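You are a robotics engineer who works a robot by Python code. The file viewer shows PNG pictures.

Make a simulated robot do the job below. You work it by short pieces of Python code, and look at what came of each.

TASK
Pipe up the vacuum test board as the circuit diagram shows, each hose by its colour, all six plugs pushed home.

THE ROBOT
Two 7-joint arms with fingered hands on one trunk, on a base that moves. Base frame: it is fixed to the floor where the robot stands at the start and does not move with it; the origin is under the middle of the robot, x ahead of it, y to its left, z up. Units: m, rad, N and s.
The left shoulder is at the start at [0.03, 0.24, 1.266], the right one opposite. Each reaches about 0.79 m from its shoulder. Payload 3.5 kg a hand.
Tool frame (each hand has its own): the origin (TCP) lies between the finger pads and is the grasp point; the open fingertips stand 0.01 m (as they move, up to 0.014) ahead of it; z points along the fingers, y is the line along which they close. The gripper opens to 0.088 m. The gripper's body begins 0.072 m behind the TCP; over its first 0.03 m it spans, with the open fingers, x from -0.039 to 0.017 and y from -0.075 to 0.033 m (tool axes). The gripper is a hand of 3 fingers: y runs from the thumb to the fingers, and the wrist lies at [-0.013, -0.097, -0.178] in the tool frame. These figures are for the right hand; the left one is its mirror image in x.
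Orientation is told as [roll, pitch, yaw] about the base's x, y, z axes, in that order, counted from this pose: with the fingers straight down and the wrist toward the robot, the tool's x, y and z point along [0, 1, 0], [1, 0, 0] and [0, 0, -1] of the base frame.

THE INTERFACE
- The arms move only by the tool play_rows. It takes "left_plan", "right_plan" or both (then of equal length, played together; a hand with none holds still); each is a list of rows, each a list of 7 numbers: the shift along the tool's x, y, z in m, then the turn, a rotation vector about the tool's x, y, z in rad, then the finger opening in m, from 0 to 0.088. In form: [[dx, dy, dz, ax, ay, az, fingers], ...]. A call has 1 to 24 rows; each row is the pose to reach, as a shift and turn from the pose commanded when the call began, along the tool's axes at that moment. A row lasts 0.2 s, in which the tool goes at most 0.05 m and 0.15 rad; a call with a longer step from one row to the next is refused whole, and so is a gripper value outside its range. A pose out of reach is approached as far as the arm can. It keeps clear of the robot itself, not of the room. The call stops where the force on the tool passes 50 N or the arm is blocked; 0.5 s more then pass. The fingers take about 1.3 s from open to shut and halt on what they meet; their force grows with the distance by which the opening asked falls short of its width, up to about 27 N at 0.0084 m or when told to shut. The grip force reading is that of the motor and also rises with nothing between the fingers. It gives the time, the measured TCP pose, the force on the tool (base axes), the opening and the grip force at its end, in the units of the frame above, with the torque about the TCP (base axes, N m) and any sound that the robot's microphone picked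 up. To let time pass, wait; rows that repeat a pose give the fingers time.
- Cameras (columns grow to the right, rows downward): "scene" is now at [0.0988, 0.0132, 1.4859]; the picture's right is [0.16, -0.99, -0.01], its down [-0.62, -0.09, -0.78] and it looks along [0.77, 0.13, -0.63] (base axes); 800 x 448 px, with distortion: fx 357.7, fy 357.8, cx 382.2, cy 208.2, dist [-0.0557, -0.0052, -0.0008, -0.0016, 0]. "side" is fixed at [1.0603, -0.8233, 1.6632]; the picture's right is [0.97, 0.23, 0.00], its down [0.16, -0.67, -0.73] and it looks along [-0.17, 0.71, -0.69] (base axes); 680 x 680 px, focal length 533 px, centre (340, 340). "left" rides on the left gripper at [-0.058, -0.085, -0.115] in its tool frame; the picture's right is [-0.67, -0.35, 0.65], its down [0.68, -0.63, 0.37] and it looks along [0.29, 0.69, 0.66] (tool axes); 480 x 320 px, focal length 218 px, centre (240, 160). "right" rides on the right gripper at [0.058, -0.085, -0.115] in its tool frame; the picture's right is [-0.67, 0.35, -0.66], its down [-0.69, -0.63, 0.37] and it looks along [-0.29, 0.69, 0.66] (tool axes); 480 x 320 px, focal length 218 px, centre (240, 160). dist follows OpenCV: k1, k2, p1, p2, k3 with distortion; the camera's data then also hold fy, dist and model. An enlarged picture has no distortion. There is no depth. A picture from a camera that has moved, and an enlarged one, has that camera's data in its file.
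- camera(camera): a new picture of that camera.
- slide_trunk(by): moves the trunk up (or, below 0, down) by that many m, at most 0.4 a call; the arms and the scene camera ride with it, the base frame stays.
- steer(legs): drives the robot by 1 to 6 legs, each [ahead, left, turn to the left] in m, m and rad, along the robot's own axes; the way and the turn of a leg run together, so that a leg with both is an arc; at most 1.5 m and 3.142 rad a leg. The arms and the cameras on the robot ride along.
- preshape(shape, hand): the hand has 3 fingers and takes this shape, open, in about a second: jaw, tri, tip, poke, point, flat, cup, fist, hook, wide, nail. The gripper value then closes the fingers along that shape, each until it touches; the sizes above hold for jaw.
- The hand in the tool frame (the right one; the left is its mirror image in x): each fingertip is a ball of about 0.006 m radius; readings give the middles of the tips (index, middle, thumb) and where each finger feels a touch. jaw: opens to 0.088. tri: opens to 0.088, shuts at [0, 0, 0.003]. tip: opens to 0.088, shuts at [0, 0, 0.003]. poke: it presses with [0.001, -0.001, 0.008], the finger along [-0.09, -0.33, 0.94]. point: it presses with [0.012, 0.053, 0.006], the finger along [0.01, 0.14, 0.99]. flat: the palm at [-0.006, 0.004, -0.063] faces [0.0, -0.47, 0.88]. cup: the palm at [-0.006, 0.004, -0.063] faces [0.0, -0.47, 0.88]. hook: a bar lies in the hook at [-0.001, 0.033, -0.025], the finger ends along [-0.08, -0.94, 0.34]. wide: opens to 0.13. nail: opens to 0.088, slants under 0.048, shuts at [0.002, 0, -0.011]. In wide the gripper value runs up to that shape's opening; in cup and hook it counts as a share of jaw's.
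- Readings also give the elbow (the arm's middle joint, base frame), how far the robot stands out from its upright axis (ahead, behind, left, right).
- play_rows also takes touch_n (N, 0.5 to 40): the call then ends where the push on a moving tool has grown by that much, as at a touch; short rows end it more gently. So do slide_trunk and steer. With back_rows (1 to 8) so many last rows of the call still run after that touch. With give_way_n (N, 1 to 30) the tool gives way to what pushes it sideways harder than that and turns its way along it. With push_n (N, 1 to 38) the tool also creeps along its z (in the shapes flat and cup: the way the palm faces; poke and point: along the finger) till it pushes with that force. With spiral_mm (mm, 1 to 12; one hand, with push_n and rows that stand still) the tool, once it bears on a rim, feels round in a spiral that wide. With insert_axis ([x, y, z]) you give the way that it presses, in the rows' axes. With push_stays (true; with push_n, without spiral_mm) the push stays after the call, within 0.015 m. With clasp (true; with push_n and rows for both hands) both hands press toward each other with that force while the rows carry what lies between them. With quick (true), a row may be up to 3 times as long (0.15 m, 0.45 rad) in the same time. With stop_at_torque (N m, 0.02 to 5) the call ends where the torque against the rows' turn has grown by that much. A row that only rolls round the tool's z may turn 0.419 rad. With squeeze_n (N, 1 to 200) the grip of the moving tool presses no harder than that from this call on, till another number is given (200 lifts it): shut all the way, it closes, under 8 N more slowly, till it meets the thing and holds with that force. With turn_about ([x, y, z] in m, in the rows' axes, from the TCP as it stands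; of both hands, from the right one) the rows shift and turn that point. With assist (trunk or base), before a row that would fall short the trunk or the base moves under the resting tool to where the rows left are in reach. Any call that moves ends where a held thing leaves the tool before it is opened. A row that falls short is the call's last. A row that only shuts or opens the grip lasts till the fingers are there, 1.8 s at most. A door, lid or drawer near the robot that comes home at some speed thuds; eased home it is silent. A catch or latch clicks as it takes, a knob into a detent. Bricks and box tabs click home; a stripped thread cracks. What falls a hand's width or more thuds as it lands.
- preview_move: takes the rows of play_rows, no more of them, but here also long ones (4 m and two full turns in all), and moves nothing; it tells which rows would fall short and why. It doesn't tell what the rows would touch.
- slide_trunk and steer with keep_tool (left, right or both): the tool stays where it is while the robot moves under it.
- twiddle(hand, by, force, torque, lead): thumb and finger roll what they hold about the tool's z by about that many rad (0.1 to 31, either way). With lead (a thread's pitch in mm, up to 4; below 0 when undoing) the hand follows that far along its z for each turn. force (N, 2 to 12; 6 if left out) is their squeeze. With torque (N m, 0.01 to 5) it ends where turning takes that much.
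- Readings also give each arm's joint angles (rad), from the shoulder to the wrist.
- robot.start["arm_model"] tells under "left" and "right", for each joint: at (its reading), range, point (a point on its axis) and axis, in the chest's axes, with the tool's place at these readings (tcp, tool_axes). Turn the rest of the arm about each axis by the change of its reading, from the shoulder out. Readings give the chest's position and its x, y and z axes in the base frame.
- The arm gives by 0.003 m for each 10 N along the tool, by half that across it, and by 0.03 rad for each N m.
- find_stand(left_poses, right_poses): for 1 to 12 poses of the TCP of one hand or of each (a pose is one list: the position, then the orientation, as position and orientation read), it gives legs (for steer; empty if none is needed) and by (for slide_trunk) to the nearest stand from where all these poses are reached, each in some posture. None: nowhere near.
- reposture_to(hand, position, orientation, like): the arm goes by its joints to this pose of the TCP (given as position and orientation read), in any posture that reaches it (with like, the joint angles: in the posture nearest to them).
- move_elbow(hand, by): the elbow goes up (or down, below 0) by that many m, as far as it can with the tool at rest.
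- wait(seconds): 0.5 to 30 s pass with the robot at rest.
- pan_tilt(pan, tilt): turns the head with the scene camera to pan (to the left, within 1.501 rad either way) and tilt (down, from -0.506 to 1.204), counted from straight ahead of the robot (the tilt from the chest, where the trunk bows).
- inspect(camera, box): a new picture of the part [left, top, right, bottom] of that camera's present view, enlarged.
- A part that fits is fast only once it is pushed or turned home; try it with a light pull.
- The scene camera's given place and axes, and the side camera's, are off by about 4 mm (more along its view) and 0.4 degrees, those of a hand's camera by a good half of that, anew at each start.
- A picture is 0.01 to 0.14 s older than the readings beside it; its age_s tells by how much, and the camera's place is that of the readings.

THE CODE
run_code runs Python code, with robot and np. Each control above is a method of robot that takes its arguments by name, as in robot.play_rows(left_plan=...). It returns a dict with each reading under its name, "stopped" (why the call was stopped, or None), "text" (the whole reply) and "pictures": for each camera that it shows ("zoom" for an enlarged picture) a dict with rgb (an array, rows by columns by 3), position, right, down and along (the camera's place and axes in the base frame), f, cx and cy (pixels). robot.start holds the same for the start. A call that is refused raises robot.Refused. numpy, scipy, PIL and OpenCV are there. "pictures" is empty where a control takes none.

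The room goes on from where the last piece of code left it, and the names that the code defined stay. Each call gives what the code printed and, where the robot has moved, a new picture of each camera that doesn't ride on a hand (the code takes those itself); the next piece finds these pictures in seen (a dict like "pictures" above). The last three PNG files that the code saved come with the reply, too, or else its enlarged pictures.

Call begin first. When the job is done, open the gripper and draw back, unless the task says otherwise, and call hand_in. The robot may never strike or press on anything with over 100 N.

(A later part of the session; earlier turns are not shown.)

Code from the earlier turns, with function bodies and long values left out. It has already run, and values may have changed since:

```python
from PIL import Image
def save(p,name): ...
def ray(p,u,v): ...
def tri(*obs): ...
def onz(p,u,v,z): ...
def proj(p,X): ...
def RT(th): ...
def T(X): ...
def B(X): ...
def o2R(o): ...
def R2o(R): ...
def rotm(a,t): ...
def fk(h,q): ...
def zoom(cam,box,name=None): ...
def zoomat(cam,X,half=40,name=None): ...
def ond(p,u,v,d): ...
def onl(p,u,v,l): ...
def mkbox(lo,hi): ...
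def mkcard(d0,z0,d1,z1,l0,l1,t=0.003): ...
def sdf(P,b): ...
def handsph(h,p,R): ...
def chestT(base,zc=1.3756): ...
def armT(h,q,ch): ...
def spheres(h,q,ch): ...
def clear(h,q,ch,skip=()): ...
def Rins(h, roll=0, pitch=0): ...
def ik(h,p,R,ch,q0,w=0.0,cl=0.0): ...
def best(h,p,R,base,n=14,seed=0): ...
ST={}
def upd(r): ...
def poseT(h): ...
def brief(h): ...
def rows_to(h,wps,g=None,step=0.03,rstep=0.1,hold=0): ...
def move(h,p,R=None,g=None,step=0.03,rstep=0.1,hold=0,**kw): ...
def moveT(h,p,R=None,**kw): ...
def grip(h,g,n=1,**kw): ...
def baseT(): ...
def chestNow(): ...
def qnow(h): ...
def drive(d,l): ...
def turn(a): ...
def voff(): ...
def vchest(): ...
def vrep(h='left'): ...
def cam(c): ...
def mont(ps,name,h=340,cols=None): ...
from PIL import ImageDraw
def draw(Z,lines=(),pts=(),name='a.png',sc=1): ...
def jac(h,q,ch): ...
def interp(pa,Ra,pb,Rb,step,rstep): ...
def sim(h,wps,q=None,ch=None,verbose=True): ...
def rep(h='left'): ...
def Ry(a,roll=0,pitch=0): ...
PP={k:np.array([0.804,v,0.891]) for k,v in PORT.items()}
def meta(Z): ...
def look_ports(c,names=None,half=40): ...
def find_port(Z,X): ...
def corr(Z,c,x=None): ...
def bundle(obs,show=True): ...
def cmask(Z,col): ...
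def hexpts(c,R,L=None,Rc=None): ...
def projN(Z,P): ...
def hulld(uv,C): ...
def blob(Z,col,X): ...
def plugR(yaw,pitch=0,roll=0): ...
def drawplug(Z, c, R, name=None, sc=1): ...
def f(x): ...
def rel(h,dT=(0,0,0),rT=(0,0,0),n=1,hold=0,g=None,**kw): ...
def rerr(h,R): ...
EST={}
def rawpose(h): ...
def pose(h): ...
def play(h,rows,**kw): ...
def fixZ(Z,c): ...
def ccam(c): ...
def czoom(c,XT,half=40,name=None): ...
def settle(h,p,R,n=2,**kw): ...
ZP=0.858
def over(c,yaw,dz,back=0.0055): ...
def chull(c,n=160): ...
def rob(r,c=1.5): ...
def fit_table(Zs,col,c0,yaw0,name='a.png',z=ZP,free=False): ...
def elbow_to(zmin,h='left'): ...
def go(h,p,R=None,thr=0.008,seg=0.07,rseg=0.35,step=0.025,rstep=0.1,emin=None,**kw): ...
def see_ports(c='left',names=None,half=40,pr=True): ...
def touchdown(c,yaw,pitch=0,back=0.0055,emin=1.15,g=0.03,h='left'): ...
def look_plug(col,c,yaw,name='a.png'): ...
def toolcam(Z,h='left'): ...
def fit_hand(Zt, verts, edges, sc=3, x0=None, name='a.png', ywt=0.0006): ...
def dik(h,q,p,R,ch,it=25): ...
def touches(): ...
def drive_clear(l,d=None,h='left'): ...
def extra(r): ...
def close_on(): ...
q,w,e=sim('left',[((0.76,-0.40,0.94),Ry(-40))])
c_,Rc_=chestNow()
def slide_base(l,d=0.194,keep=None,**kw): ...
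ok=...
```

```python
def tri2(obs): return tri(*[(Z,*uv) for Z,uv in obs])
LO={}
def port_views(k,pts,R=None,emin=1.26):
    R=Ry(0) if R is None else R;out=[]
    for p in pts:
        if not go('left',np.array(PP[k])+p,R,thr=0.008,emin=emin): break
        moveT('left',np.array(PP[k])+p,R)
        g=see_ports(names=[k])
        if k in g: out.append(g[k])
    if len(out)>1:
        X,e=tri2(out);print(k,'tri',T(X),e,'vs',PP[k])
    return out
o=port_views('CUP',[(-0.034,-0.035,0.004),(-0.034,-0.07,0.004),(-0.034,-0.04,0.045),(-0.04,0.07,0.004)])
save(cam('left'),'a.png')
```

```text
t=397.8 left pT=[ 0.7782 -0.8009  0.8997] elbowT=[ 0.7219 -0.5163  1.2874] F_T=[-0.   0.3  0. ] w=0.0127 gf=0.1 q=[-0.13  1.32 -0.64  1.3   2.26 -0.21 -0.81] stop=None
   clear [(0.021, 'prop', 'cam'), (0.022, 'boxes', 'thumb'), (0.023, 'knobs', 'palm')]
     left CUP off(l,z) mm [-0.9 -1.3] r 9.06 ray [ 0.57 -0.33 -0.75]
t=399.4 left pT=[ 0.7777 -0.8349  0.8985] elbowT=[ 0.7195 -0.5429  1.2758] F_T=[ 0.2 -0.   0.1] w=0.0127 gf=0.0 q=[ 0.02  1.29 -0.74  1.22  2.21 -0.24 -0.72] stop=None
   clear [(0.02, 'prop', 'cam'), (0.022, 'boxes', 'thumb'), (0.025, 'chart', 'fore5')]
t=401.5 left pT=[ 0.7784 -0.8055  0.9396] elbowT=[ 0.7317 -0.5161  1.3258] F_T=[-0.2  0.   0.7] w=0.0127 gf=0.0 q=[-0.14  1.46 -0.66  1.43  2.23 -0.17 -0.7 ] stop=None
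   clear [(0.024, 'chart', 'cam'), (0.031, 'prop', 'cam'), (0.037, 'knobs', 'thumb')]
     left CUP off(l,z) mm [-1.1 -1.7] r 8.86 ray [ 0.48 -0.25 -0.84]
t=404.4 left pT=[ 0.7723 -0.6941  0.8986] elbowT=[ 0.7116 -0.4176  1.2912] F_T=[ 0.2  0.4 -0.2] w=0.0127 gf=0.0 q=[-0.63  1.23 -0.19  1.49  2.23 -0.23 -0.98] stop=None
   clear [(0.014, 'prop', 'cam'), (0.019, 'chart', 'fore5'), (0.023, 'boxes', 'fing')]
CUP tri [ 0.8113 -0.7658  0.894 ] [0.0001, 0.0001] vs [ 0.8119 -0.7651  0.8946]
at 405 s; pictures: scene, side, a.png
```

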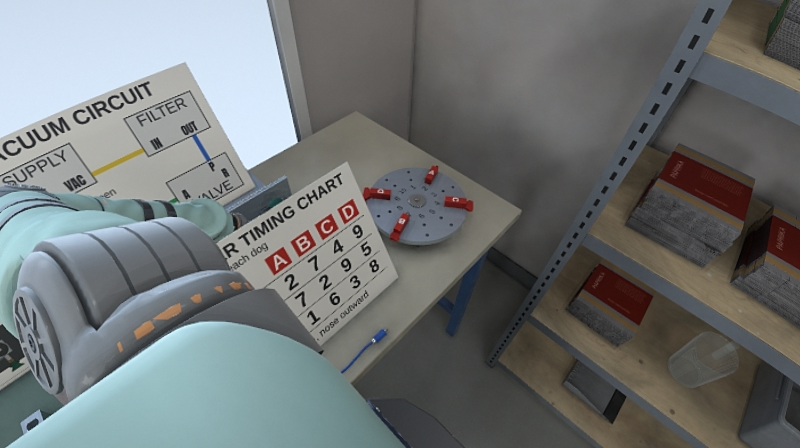

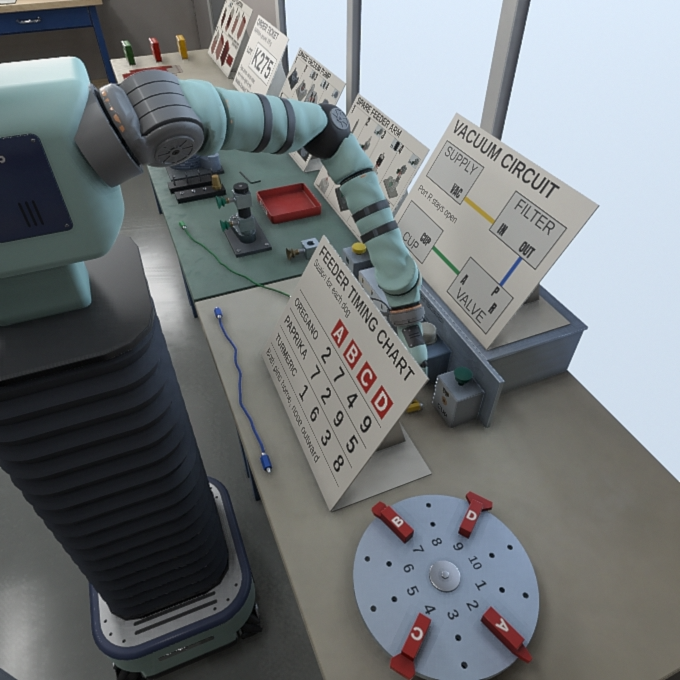

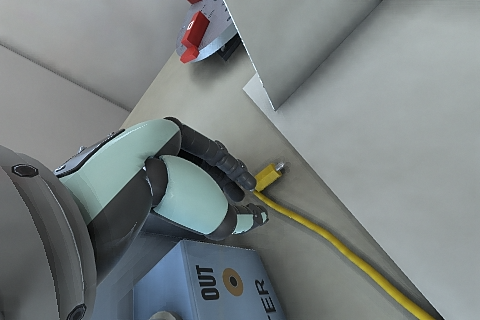

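```python
see_ports(names=['OUT'])
PP['CUP']=np.array([0.8113,-0.7658,0.894])
ok=go('left',(0.77,-0.735,0.915),Ry(-15),thr=0.01,emin=1.26) and go('left',(0.76,-0.735,0.94),Ry(-40),thr=0.015,emin=1.26)
if ok:
    r=slide_base(-0.33,touch_n=5)
    if r and not r['stopped']: r=slide_base(-0.17,touch_n=5);rep()
    c=np.array([0.68,-0.33,ZP])
    grip('left',0.03);go('left',(0.70,-0.32,0.93),Ry(-45),thr=0.015,emin=1.24)
    P=ccam('left');save(P,'b.png')
```

```text
left OUT off(l,z) mm [-1.7  0.5] r 8.9 ray [ 0.6  -0.3  -0.74]
t=406.1 left pT=[ 0.7705 -0.7353  0.9154] elbowT=[ 0.7101 -0.4438  1.2761] F_T=[-0.5  0.2  0. ] w=0.0127 gf=0.0 q=[-0.5   1.21 -0.15  1.39  2.3  -0.53 -1.09] stop=None
   clear [(0.026, 'knobs', 'thumb'), (0.03, 'boxes', 'thumb'), (0.037, 'chart', 'fore5')]
t=408.2 left pT=[ 0.7603 -0.7345  0.9401] elbowT=[ 0.7169 -0.4584  1.2786] F_T=[ 0.2 -0.3 -0.9] w=0.0127 gf=0.1 q=[-0.43  1.23 -0.1   1.32  2.43 -0.98 -1.3 ] stop=None
   clear [(0.032, 'knobs', 'thumb'), (0.047, 'prop', 'fing'), (0.048, 'boxes', 'thumb')]
base [ 0.1995 -0.3302 -1.5779] None
base [ 0.1913 -0.1667 -1.5729] None
t=415.8 left pT=[ 0.7556 -0.3992  0.9391] elbowT=[ 0.714  -0.1262  1.2804] F_T=[0.3 0.4 0.1] w=0.0127 gf=0.0 q=[-0.43  1.23 -0.1   1.32  2.43 -0.98 -1.3 ] stop=None
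   clear [(0.034, 'knobs', 'thumb'), (0.049, 'boxes', 'thumb'), (0.058, 'diag', 'wrist')]
t=418.6 left pT=[ 0.7    -0.3203  0.9305] elbowT=[ 0.6986 -0.0581  1.2985] F_T=[1.  0.5 0.4] w=0.0277 gf=0.1 q=[-0.76  1.18  0.03  1.61  2.36 -0.83 -1.43] stop=None
   clear [(0.081, 'knobs', 'flange'), (0.083, 'boxes', 'thumb'), (0.097, 'board', 'wrist')]
at 419 s; pictures: scene, side, b.png
```

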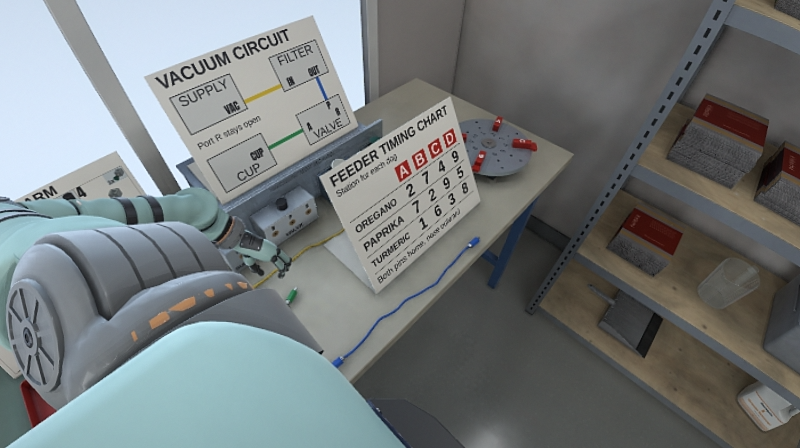

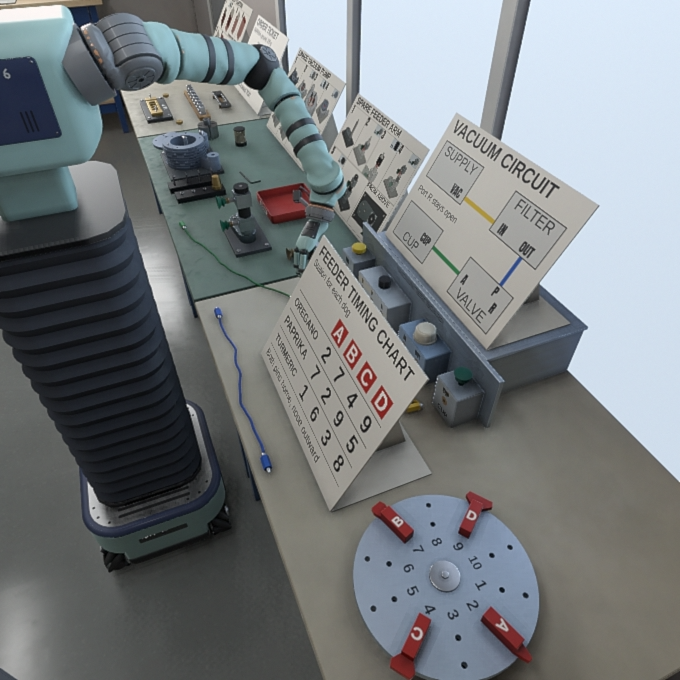

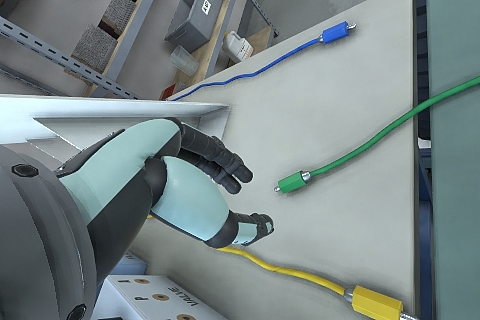

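```python
c0=T(onz(P,292,182,ZP));Z=czoom('left',c0,45);c,yaw=fit_table([Z],'green',c0,-60,'a.png')
R=touchdown(c,yaw,emin=1.2)
c2,y2=look_plug('green',c,yaw,'b.png')
```

```text
plug green [ 0.6669 -0.3316] yaw -64.6 roll,dz,pitch [ 0.0179 -0.     -0.0009] med 0.63
t=421.0 left pT=[ 0.6644 -0.3279  0.8881] elbowT=[ 0.6955 -0.0891  1.2522] F_T=[ 0.5 -0.3  0. ] w=0.0277 gf=0.0 q=[-0.53  1.11 -0.15  1.5   2.29 -1.05 -1.56] stop=None
   clear [(0.058, 'table', 'fing'), (0.066, 'knobs', 'wrist'), (0.079, 'board', 'wrist')]
  > stopped in row 9 (left hand): the force on the tool changed by as much as was asked; the commanded pose now lies on the row's line, as far along as the tool got
t=424.3 left pT=[ 0.6637 -0.3255  0.8596] elbowT=[ 0.6856 -0.0953  1.2323] F_T=[-0.5  0.1  1.1] w=0.0289 gf=0.1 q=[-0.47  1.04 -0.19  1.41  2.25 -1.06 -1.6 ] stop=stopped in row 9 (left hand): the force on the tool changed by as much as was asked; the commanded pose now lies on the row's line, as far along as the tool got
   clear [(0.031, 'table', 'fing'), (0.045, 'knobs', 'wrist'), (0.063, 'boxes', 'wrist')]
[[-0.0055, 0.0207, 0.0043], [0.0103, 0.0211, 0.0026], [0.0004, -0.0219, 0.0029]]
plug green [ 0.6654 -0.333 ] yaw -64.3 roll,dz,pitch [-0.0874  0.     -0.0001] med 0.59
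table 0.8498 plug centre in tool [0.0075 0.0017 0.0028]
at 424 s; pictures: scene, side, a.png, b.png
```

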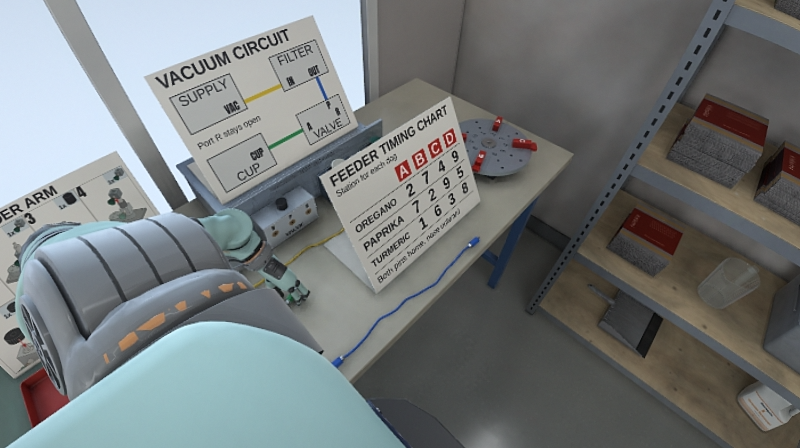

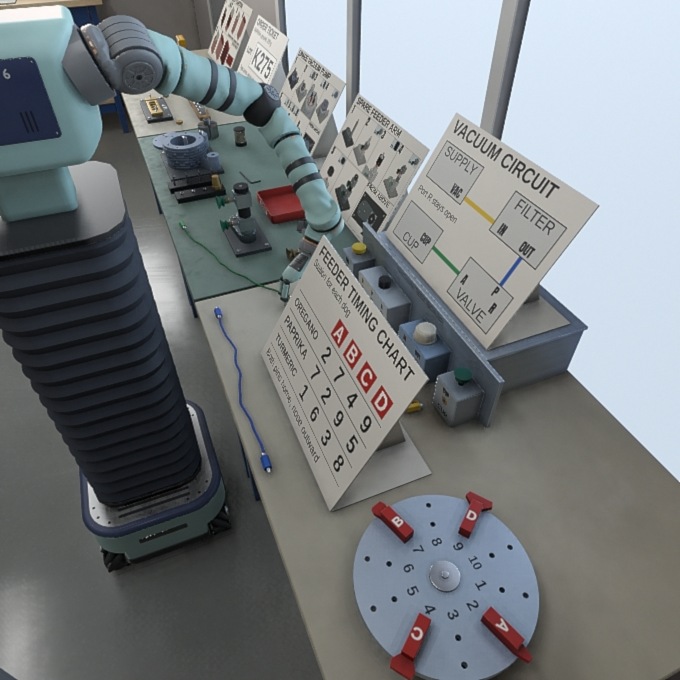

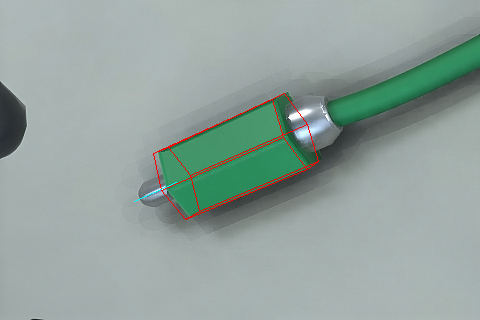

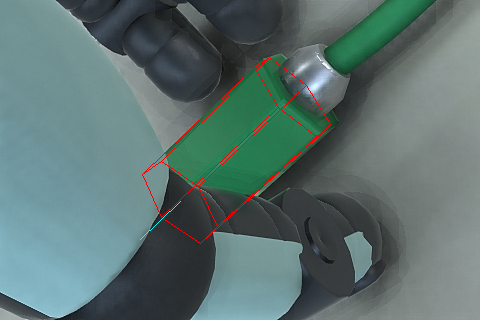

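```python
def nudge(dx,dy):
    _,R=poseT('left');d=R@[dx,dy,0];rel('left',(0,0,0.0015));rel('left',(d[0],d[1],0),hold=1);rel('left',(0,0,-0.0015))
def close_on(sq=16):
    grip('left',0.023,n=1);rel('left',(0,0,-0.0005))
    grip('left',0.0,n=3,squeeze_n=12);rel('left',(0,0,0.006),n=2);grip('left',0.0,n=2,squeeze_n=sq);touches();print('   w',ST['left_gripper_width'],ST['left_grip_force'])
def inhand(name='a.png'):
    Zt=toolcam(fixZ(zoom('left',[215,170,295,223]),'left'))
    im=np.asarray(Zt['rgb']).astype(float);im=(255*(im/255)**0.75).astype(np.uint8);Zt['rgb']=im
    Image.fromarray(im).resize((1440,954),Image.LANCZOS).save(name) if im.shape[0]==318 else Image.fromarray(im).resize((im.shape[1]*3,im.shape[0]*3),Image.LANCZOS).save(name)
    return Zt
nudge(0.001,0.0012);close_on(16)
go('left',(0.68,-0.35,0.91),Ry(-60),emin=1.24);touches();Zt=inhand();save(cam('left'),'b.png')
```

```text
tips [[-0.0052, 0.0103, 0.003], [0.0098, 0.01, 0.0029], [-0.0007, -0.0115, 0.002]] touch [[-0.0047, 0.0066, 0.0025], [0.0094, 0.0062, 0.0014], [-0.0001, -0.0088, 0.0039]]
   w 0.0104 15.9
t=431.7 left pT=[ 0.6798 -0.3499  0.9103] elbowT=[ 0.7154 -0.1173  1.2928] F_T=[-0.  -0.7  0.5] w=0.0101 gf=15.8 q=[-0.49  1.3  -0.3   1.52  2.48 -0.88 -1.63] stop=None
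   clear [(0.076, 'knobs', 'flange'), (0.081, 'table', 'fing'), (0.086, 'board', 'wrist')]
   tips [[-0.0054, 0.0099, 0.0016], [0.0093, 0.009, 0.0038], [-0.0007, -0.0115, 0.002]] touch [[-0.0049, 0.0071, 0.0023], [0.0086, 0.006, 0.0013], [-0.0009, -0.0091, 0.003]]
at 432 s; pictures: scene, side, a.png, b.png
```

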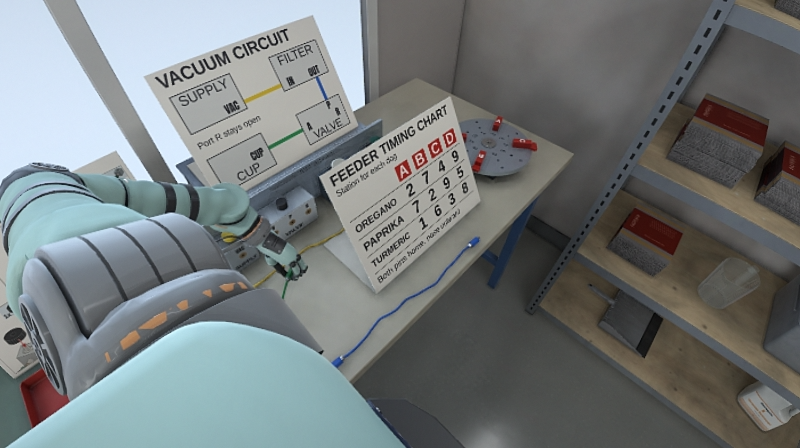

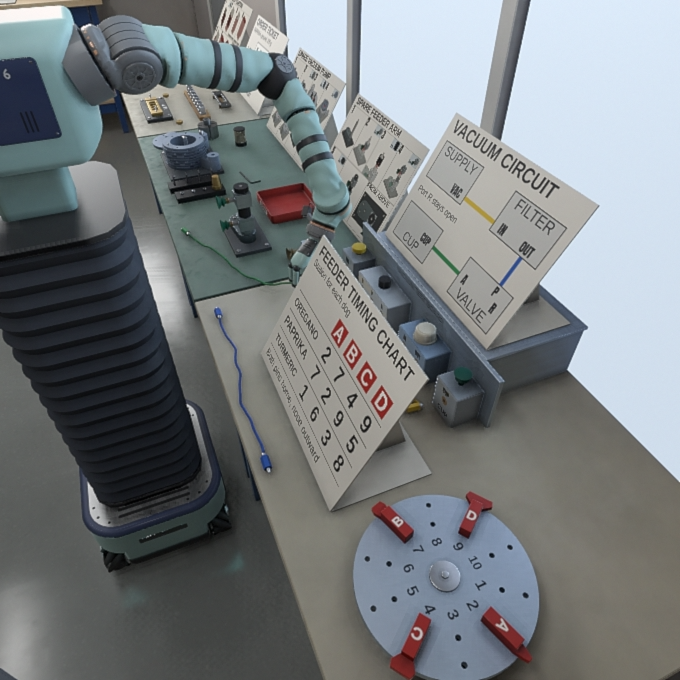

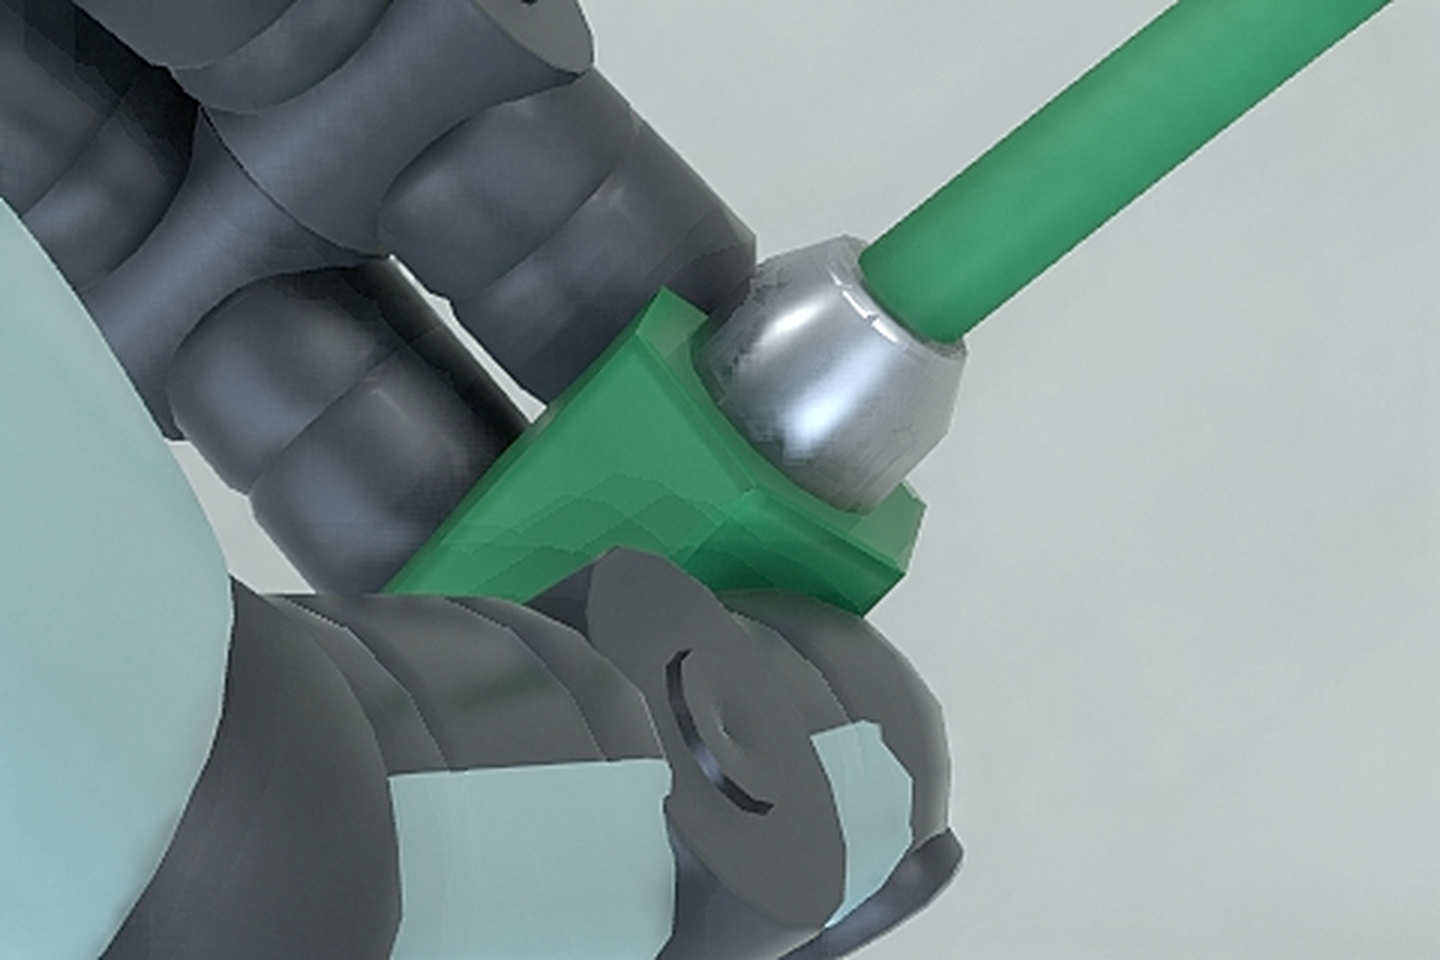

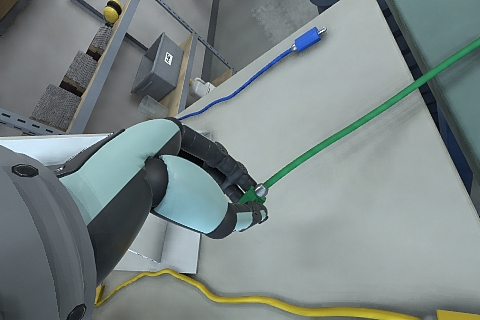

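```python
v=[(664,287),(637,330),(752,490),(904,572),(923,507)];e={1:(383,592),2:(683,565),3:(864,615)}
def fh(Zt,v,e,name='c.png'): return fit_hand(Zt,{-i:p for i,p in enumerate(v) if p},{-i:p for i,p in e.items()},name=name)
cT,RTp=fh(Zt,v,e)
ok=go('left',(0.72,-0.43,0.93),Ry(-50),thr=0.02,emin=1.26)
r=slide_base(-0.24,touch_n=5)
if r and not r['stopped']:
    ok=go('left',(0.76,-0.52,0.935),Ry(-40),thr=0.02,emin=1.26)
    if ok: r=slide_base(-0.36,touch_n=5);rep();touches()
save(cam('left'),'a.png')
```

```text
centre [ 0.0039 -0.0005  0.0005] yaw,pitch,roll [ -3.5   0.2 -14.4] tip [ 0.0268 -0.0019  0.0004] res [-0.2 -3.7 -1.   0.3  1.3 -0.9 -0.3  1.9 -1.2  1.1 -1.4  1.3 -0.9  1.3]
t=434.0 left pT=[ 0.7196 -0.4305  0.9299] elbowT=[ 0.7194 -0.1658  1.2854] F_T=[-0.3 -0.3 -0.1] w=0.0099 gf=15.5 q=[-0.23  1.3  -0.38  1.32  2.53 -0.94 -1.43] stop=None
   clear [(0.057, 'chart', 'palm2'), (0.06, 'knobs', 'thumb'), (0.063, 'boxes', 'thumb')]
!! drive not clear (0.01, 'prop', 'fing')
at 434 s; pictures: scene, side, c.png, a.png
```

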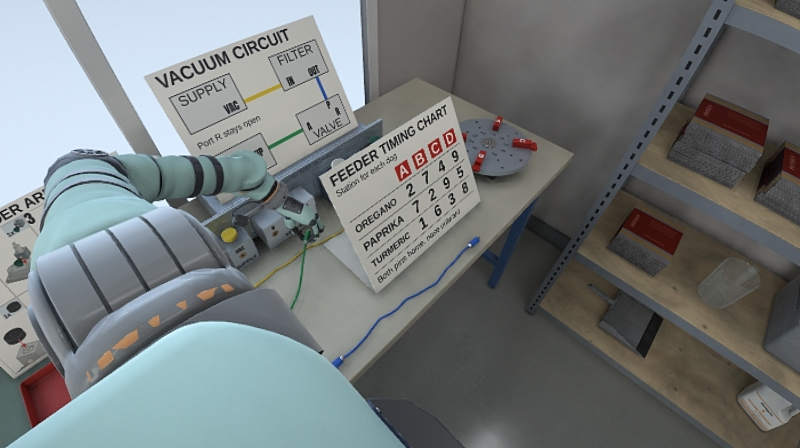

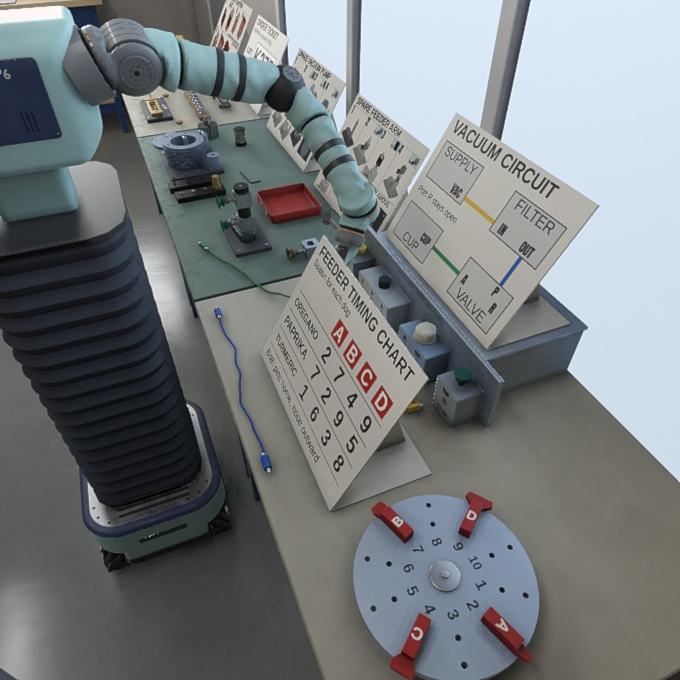

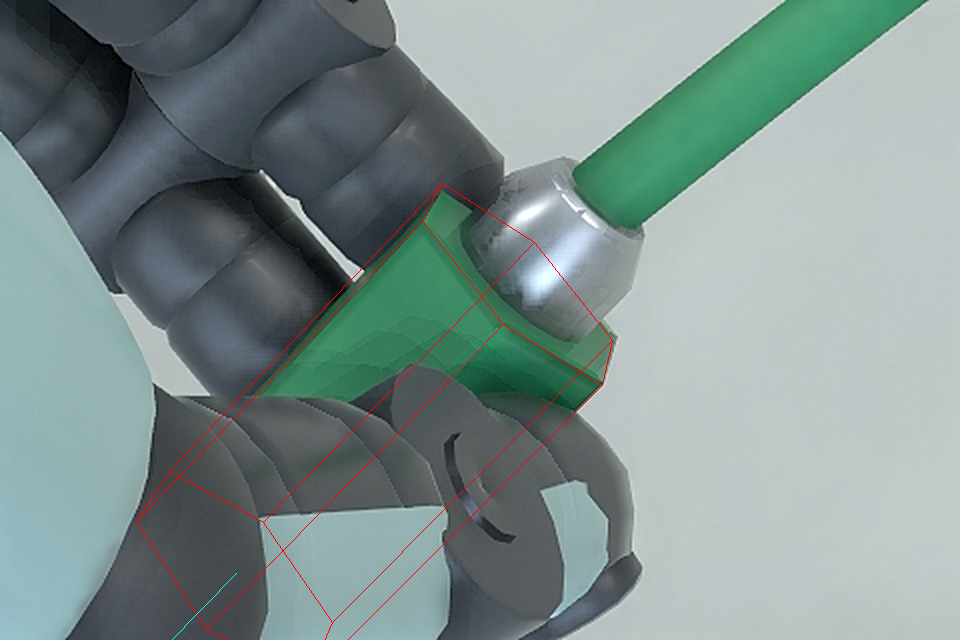

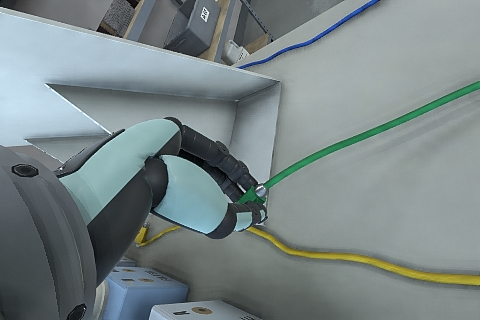

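```python
ok=go('left',(0.752,-0.44,0.935),Ry(-42),thr=0.02,emin=1.26)
if ok:
    r=slide_base(-0.32,touch_n=5);rep()
    if r and not r['stopped']:
        save(cam('side'),'b.png')
        moveT('left',poseT('left')[0]*[0,1,0]+[0.762,0,0.935],Ry(-38));elbow_to(1.26)
        r=slide_base(-0.48,touch_n=5);rep();touches()
save(cam('left'),'a.png')
```

```text
t=434.7 left pT=[ 0.7522 -0.4406  0.9346] elbowT=[ 0.7172 -0.1685  1.2764] F_T=[-0.6 -0.9  0.4] w=0.0098 gf=15.8 q=[-0.21  1.27 -0.33  1.22  2.52 -0.97 -1.35] stop=None
   clear [(0.034, 'knobs', 'thumb'), (0.048, 'boxes', 'thumb'), (0.057, 'diag', 'wrist')]
base [ 0.1916 -0.3251 -1.5749] None
t=438.4 left pT=[ 0.7538 -0.5929  0.9353] elbowT=[ 0.7202 -0.3232  1.2739] F_T=[-1.2  0.1 -0.6] w=0.0098 gf=15.9 q=[-0.21  1.27 -0.33  1.22  2.52 -0.97 -1.35] stop=None
   clear [(0.032, 'knobs', 'thumb'), (0.04, 'prop', 'fing'), (0.045, 'boxes', 'thumb')]
base [ 0.1947 -0.4729 -1.5749] None
t=442.5 left pT=[ 0.7653 -0.7487  0.9349] elbowT=[ 0.7212 -0.4656  1.2697] F_T=[1.1 0.8 0.1] w=0.0089 gf=15.8 q=[-0.24  1.25 -0.26  1.22  2.47 -0.96 -1.29] stop=None
   clear [(0.026, 'knobs', 'thumb'), (0.042, 'boxes', 'thumb'), (0.05, 'diag', 'wrist')]
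   tips [[-0.0056, 0.0103, 0.0029], [0.0097, 0.0094, 0.0034], [-0.0009, -0.0122, 0.0021]] touch [[-0.0063, 0.0069, 0.0031], [0.0098, 0.0061, 0.0017], [0.0002, -0.0083, 0.0032]]
at 443 s; pictures: scene, side, b.png, a.png
```

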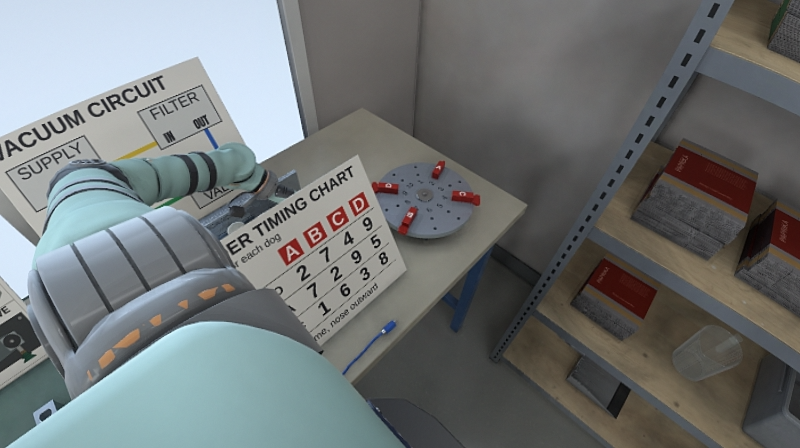

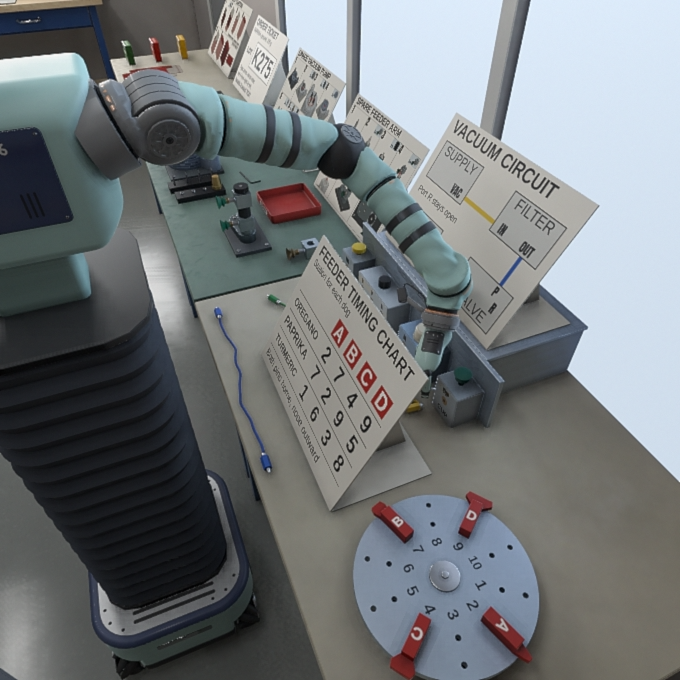

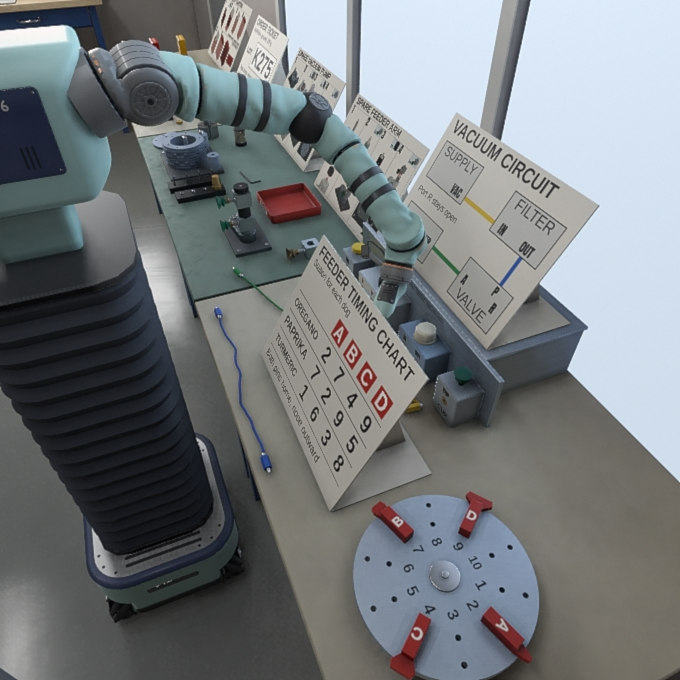

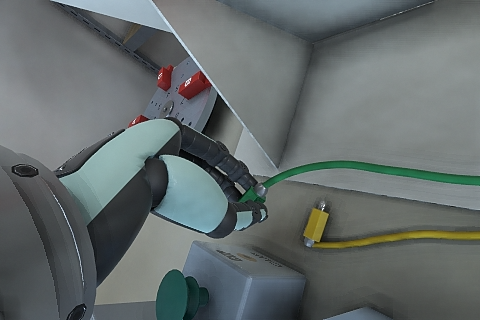

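```python
k='CUP'
ok=go('left',PP[k]+[-0.04,-0.015,0.025],Ry(-15),thr=0.015,emin=1.26) and go('left',PP[k]+[-0.037,-0.03,0.004],Ry(0),thr=0.01,emin=1.26)
moveT('left',PP[k]+[-0.037,-0.03,0.004],Ry(0));g=see_ports(names=[k])
go('left',PP[k]+[-0.034,0,0.001],Ry(0),thr=0.01,emin=1.26);moveT('left',PP[k]+[-0.034,0,0.001],Ry(0));rep();touches()
Zt=inhand('a.png');Zd=czoom('side',PP[k]+[-0.02,0,0],57);Image.fromarray(np.asarray(Zd['rgb']).astype(np.uint8)[190:490,190:490]).resize((1200,1200),Image.LANCZOS).save('b.png');save(cam('left'),'c.png')
```

```text
t=444.8 left pT=[ 0.7716 -0.7806  0.9191] elbowT=[ 0.719  -0.4776  1.2728] F_T=[0.1 0.4 0. ] w=0.0092 gf=16.1 q=[-0.2   1.27 -0.39  1.28  2.28 -0.54 -0.97] stop=None
   clear [(0.026, 'knobs', 'thumb'), (0.033, 'boxes', 'thumb'), (0.04, 'chart', 'fore5')]
t=446.2 left pT=[ 0.7739 -0.7961  0.8989] elbowT=[ 0.722  -0.5034  1.2777] F_T=[-0.2  1.1  0.3] w=0.0092 gf=15.8 q=[-0.04  1.31 -0.69  1.28  2.08 -0.24 -0.61] stop=None
   clear [(0.015, 'prop', 'cam'), (0.023, 'chart', 'fore5'), (0.025, 'knobs', 'palm')]
     left CUP off(l,z) mm [-0.1  0.6] r 8.91 ray [ 0.59 -0.35 -0.73]
t=448.1 left pT=[ 0.7775 -0.7653  0.895 ] elbowT=[ 0.7207 -0.4731  1.2733] F_T=[ 0.3 -0.2 -0.6] w=0.0092 gf=15.8 q=[-0.2   1.28 -0.52  1.31  2.13 -0.26 -0.73] stop=None
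   clear [(0.017, 'boxes', 'fing'), (0.018, 'knobs', 'palm'), (0.019, 'prop', 'cam')]
t=448.9 left pT=[ 0.7777 -0.7659  0.8951] elbowT=[ 0.7257 -0.4761  1.2763] F_T=[-0.1 -0.1  0.5] w=0.0092 gf=15.8 q=[-0.18  1.3  -0.57  1.32  2.1  -0.21 -0.69] stop=None
   clear [(0.016, 'prop', 'cam'), (0.018, 'boxes', 'fing'), (0.02, 'knobs', 'palm')]
   tips [[-0.0056, 0.0103, 0.0029], [0.0106, 0.0106, 0.0037], [-0.0015, -0.0109, 0.002]] touch [[-0.0063, 0.0074, 0.0016], [0.009, 0.0064, 0.0034], [-0.0012, -0.0064, 0.0036]]
at 449 s; pictures: scene, side, a.png, b.png, c.png
```

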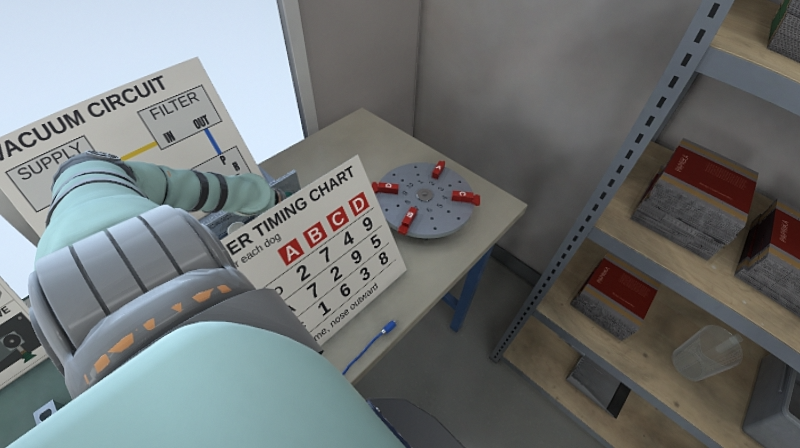

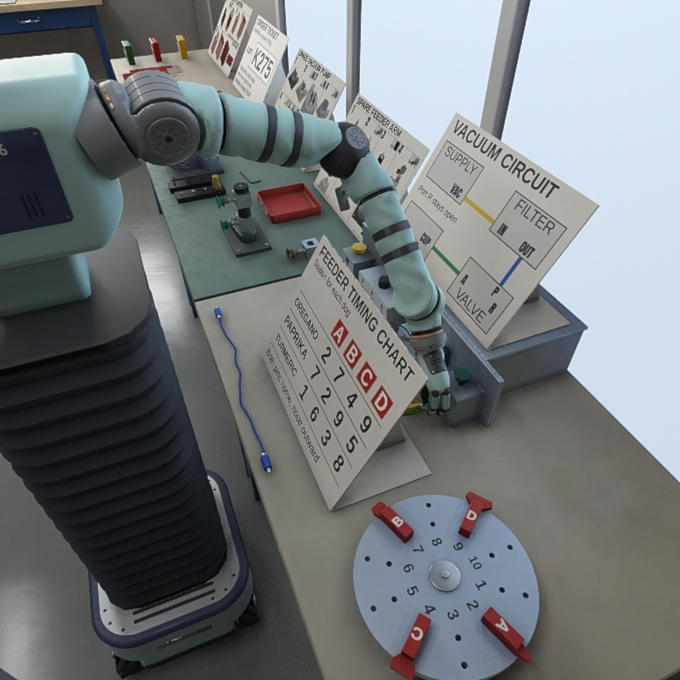

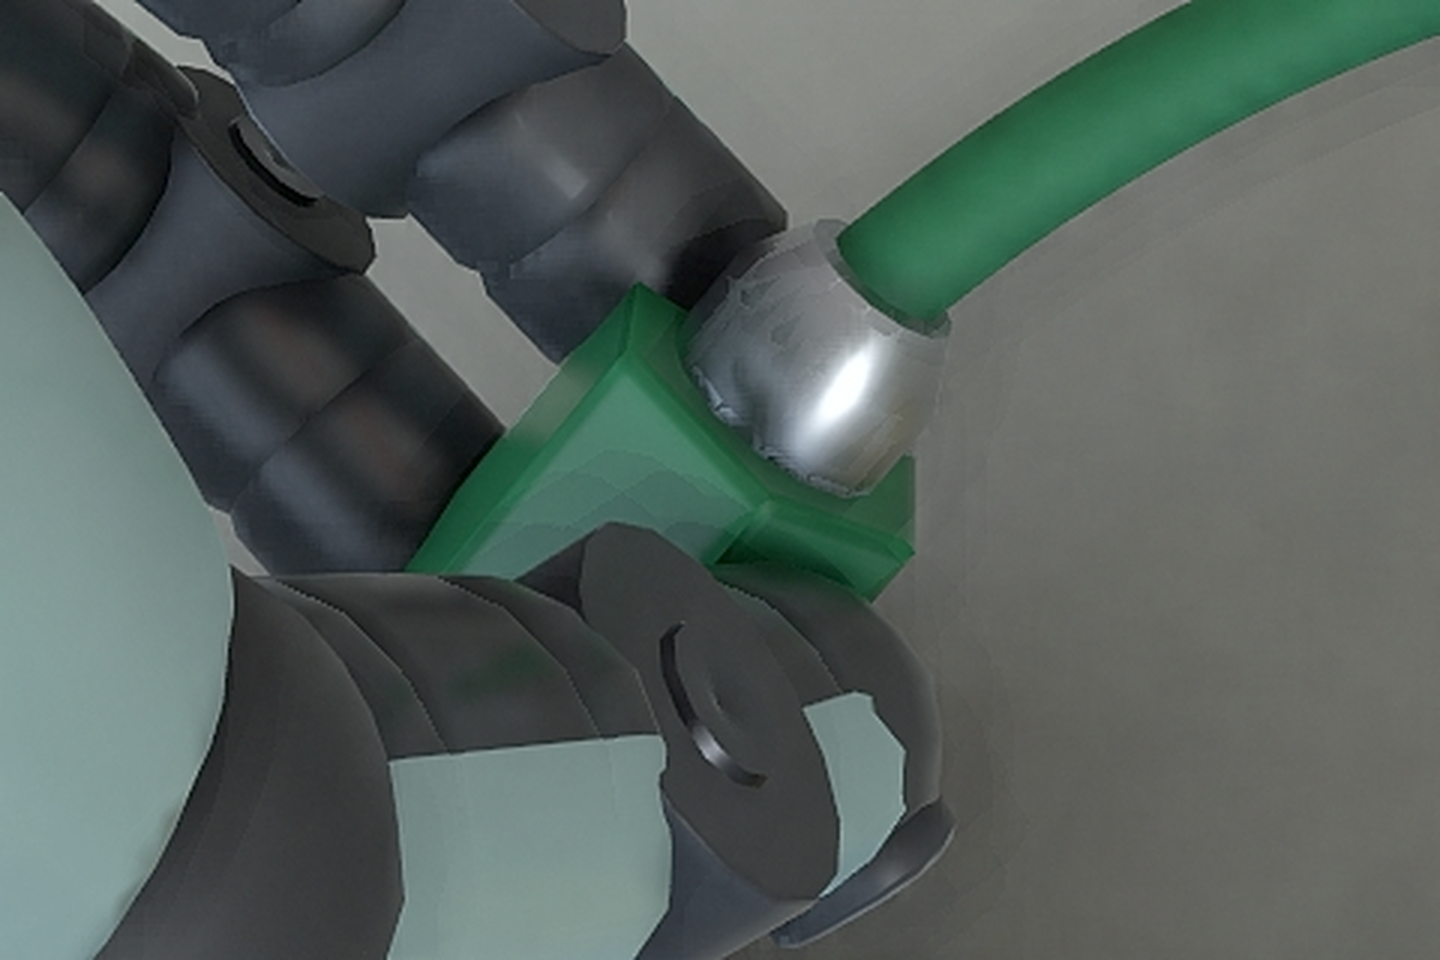

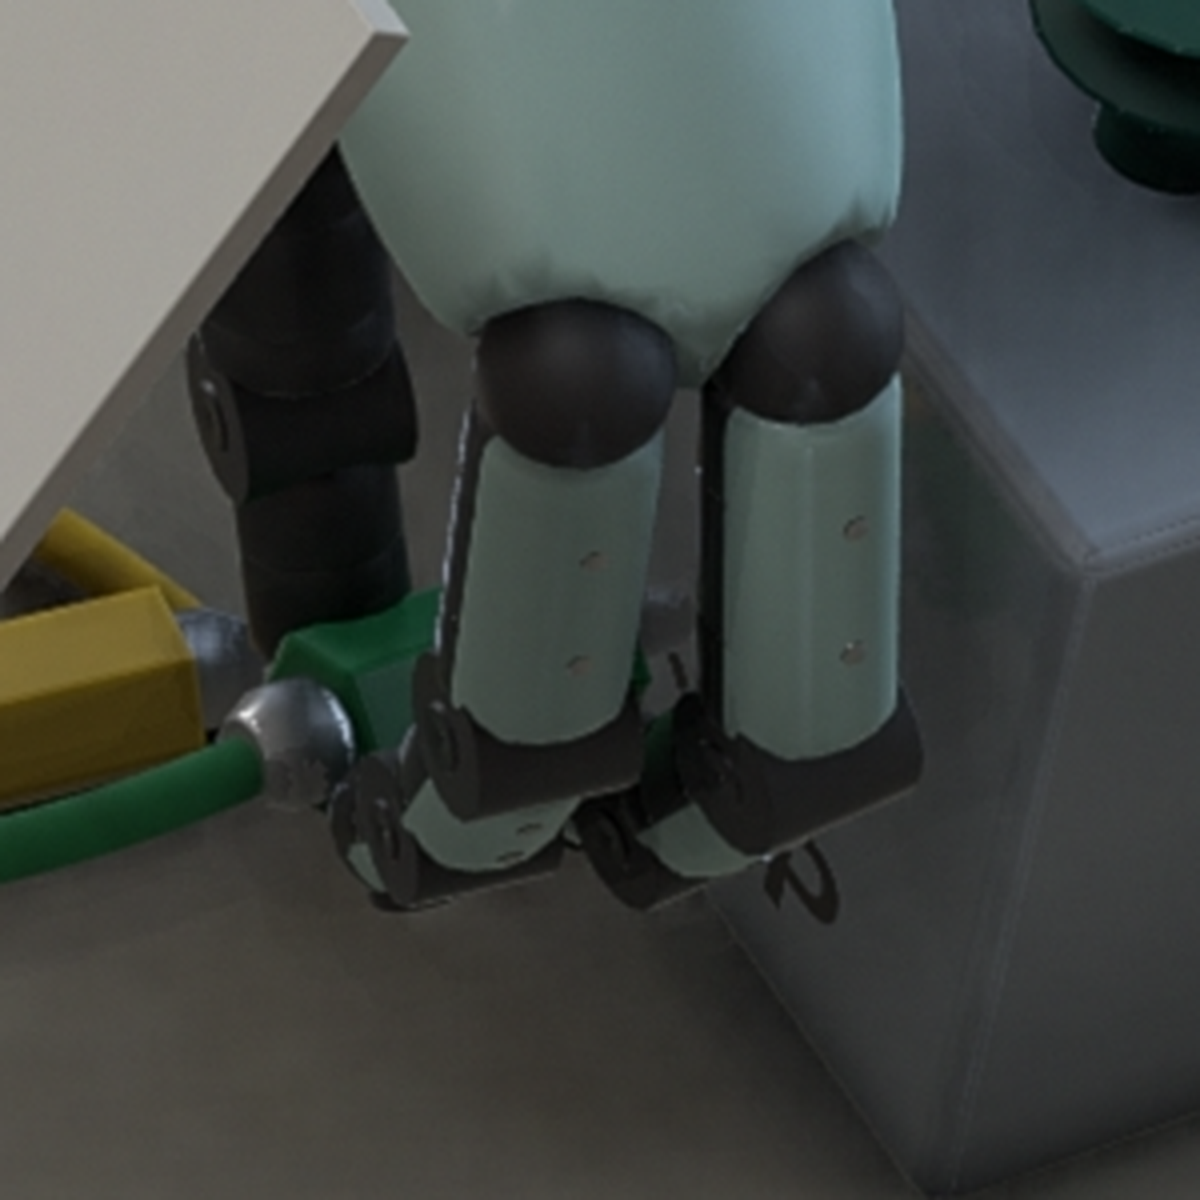

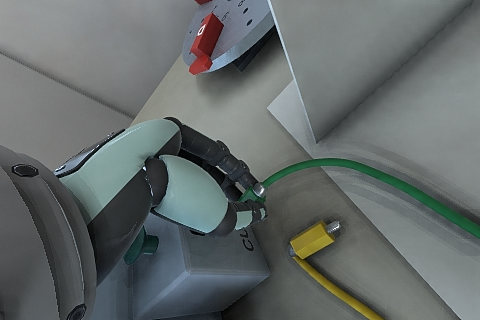

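```python
v=[(639,282),(627,352),(766,503),(915,552),(914,455)];e={0:(505,432),1:(438,572),2:(716,560),3:(874,602)}
cT,RTp=fh(Zt,v,e,'a.png')
def side_overlay(Zd,cT,RTp,k,name='b.png',crop=150):
    p,R=pose('left');im=drawplug(Zd,p+R@cT,R@RTp,None,sc=4);im=Image.fromarray(im);dr=ImageDraw.Draw(im)
    for X,cc in [(B(PP[k]),'yellow')]+[(p+R@np.array(t),'magenta') for t in ST['left_fingertips']]:
        u,v=proj(Zd,X)*4;dr.line([u-8,v,u+8,v],fill=cc);dr.line([u,v-8,u,v+8],fill=cc)
    u,v=proj(Zd,p)*4;im.crop((int(u-crop*3),int(v-crop*3),int(u+crop*3),int(v+crop*3))).save(name)
side_overlay(Zd,cT,RTp,'CUP')
```

```text
centre [ 0.005  -0.0004  0.0039] yaw,pitch,roll [ -4.   -5.5 336.8] tip [ 0.0279 -0.0019  0.0061] res [-0.1 -4.8 -0.7 -0.3 -0.1 -0.5 -0.7  1.3 -0.3  2.7  0.5 -2.4  0.1  0.6  0.3]
at 449 s; pictures: a.png, b.png
```

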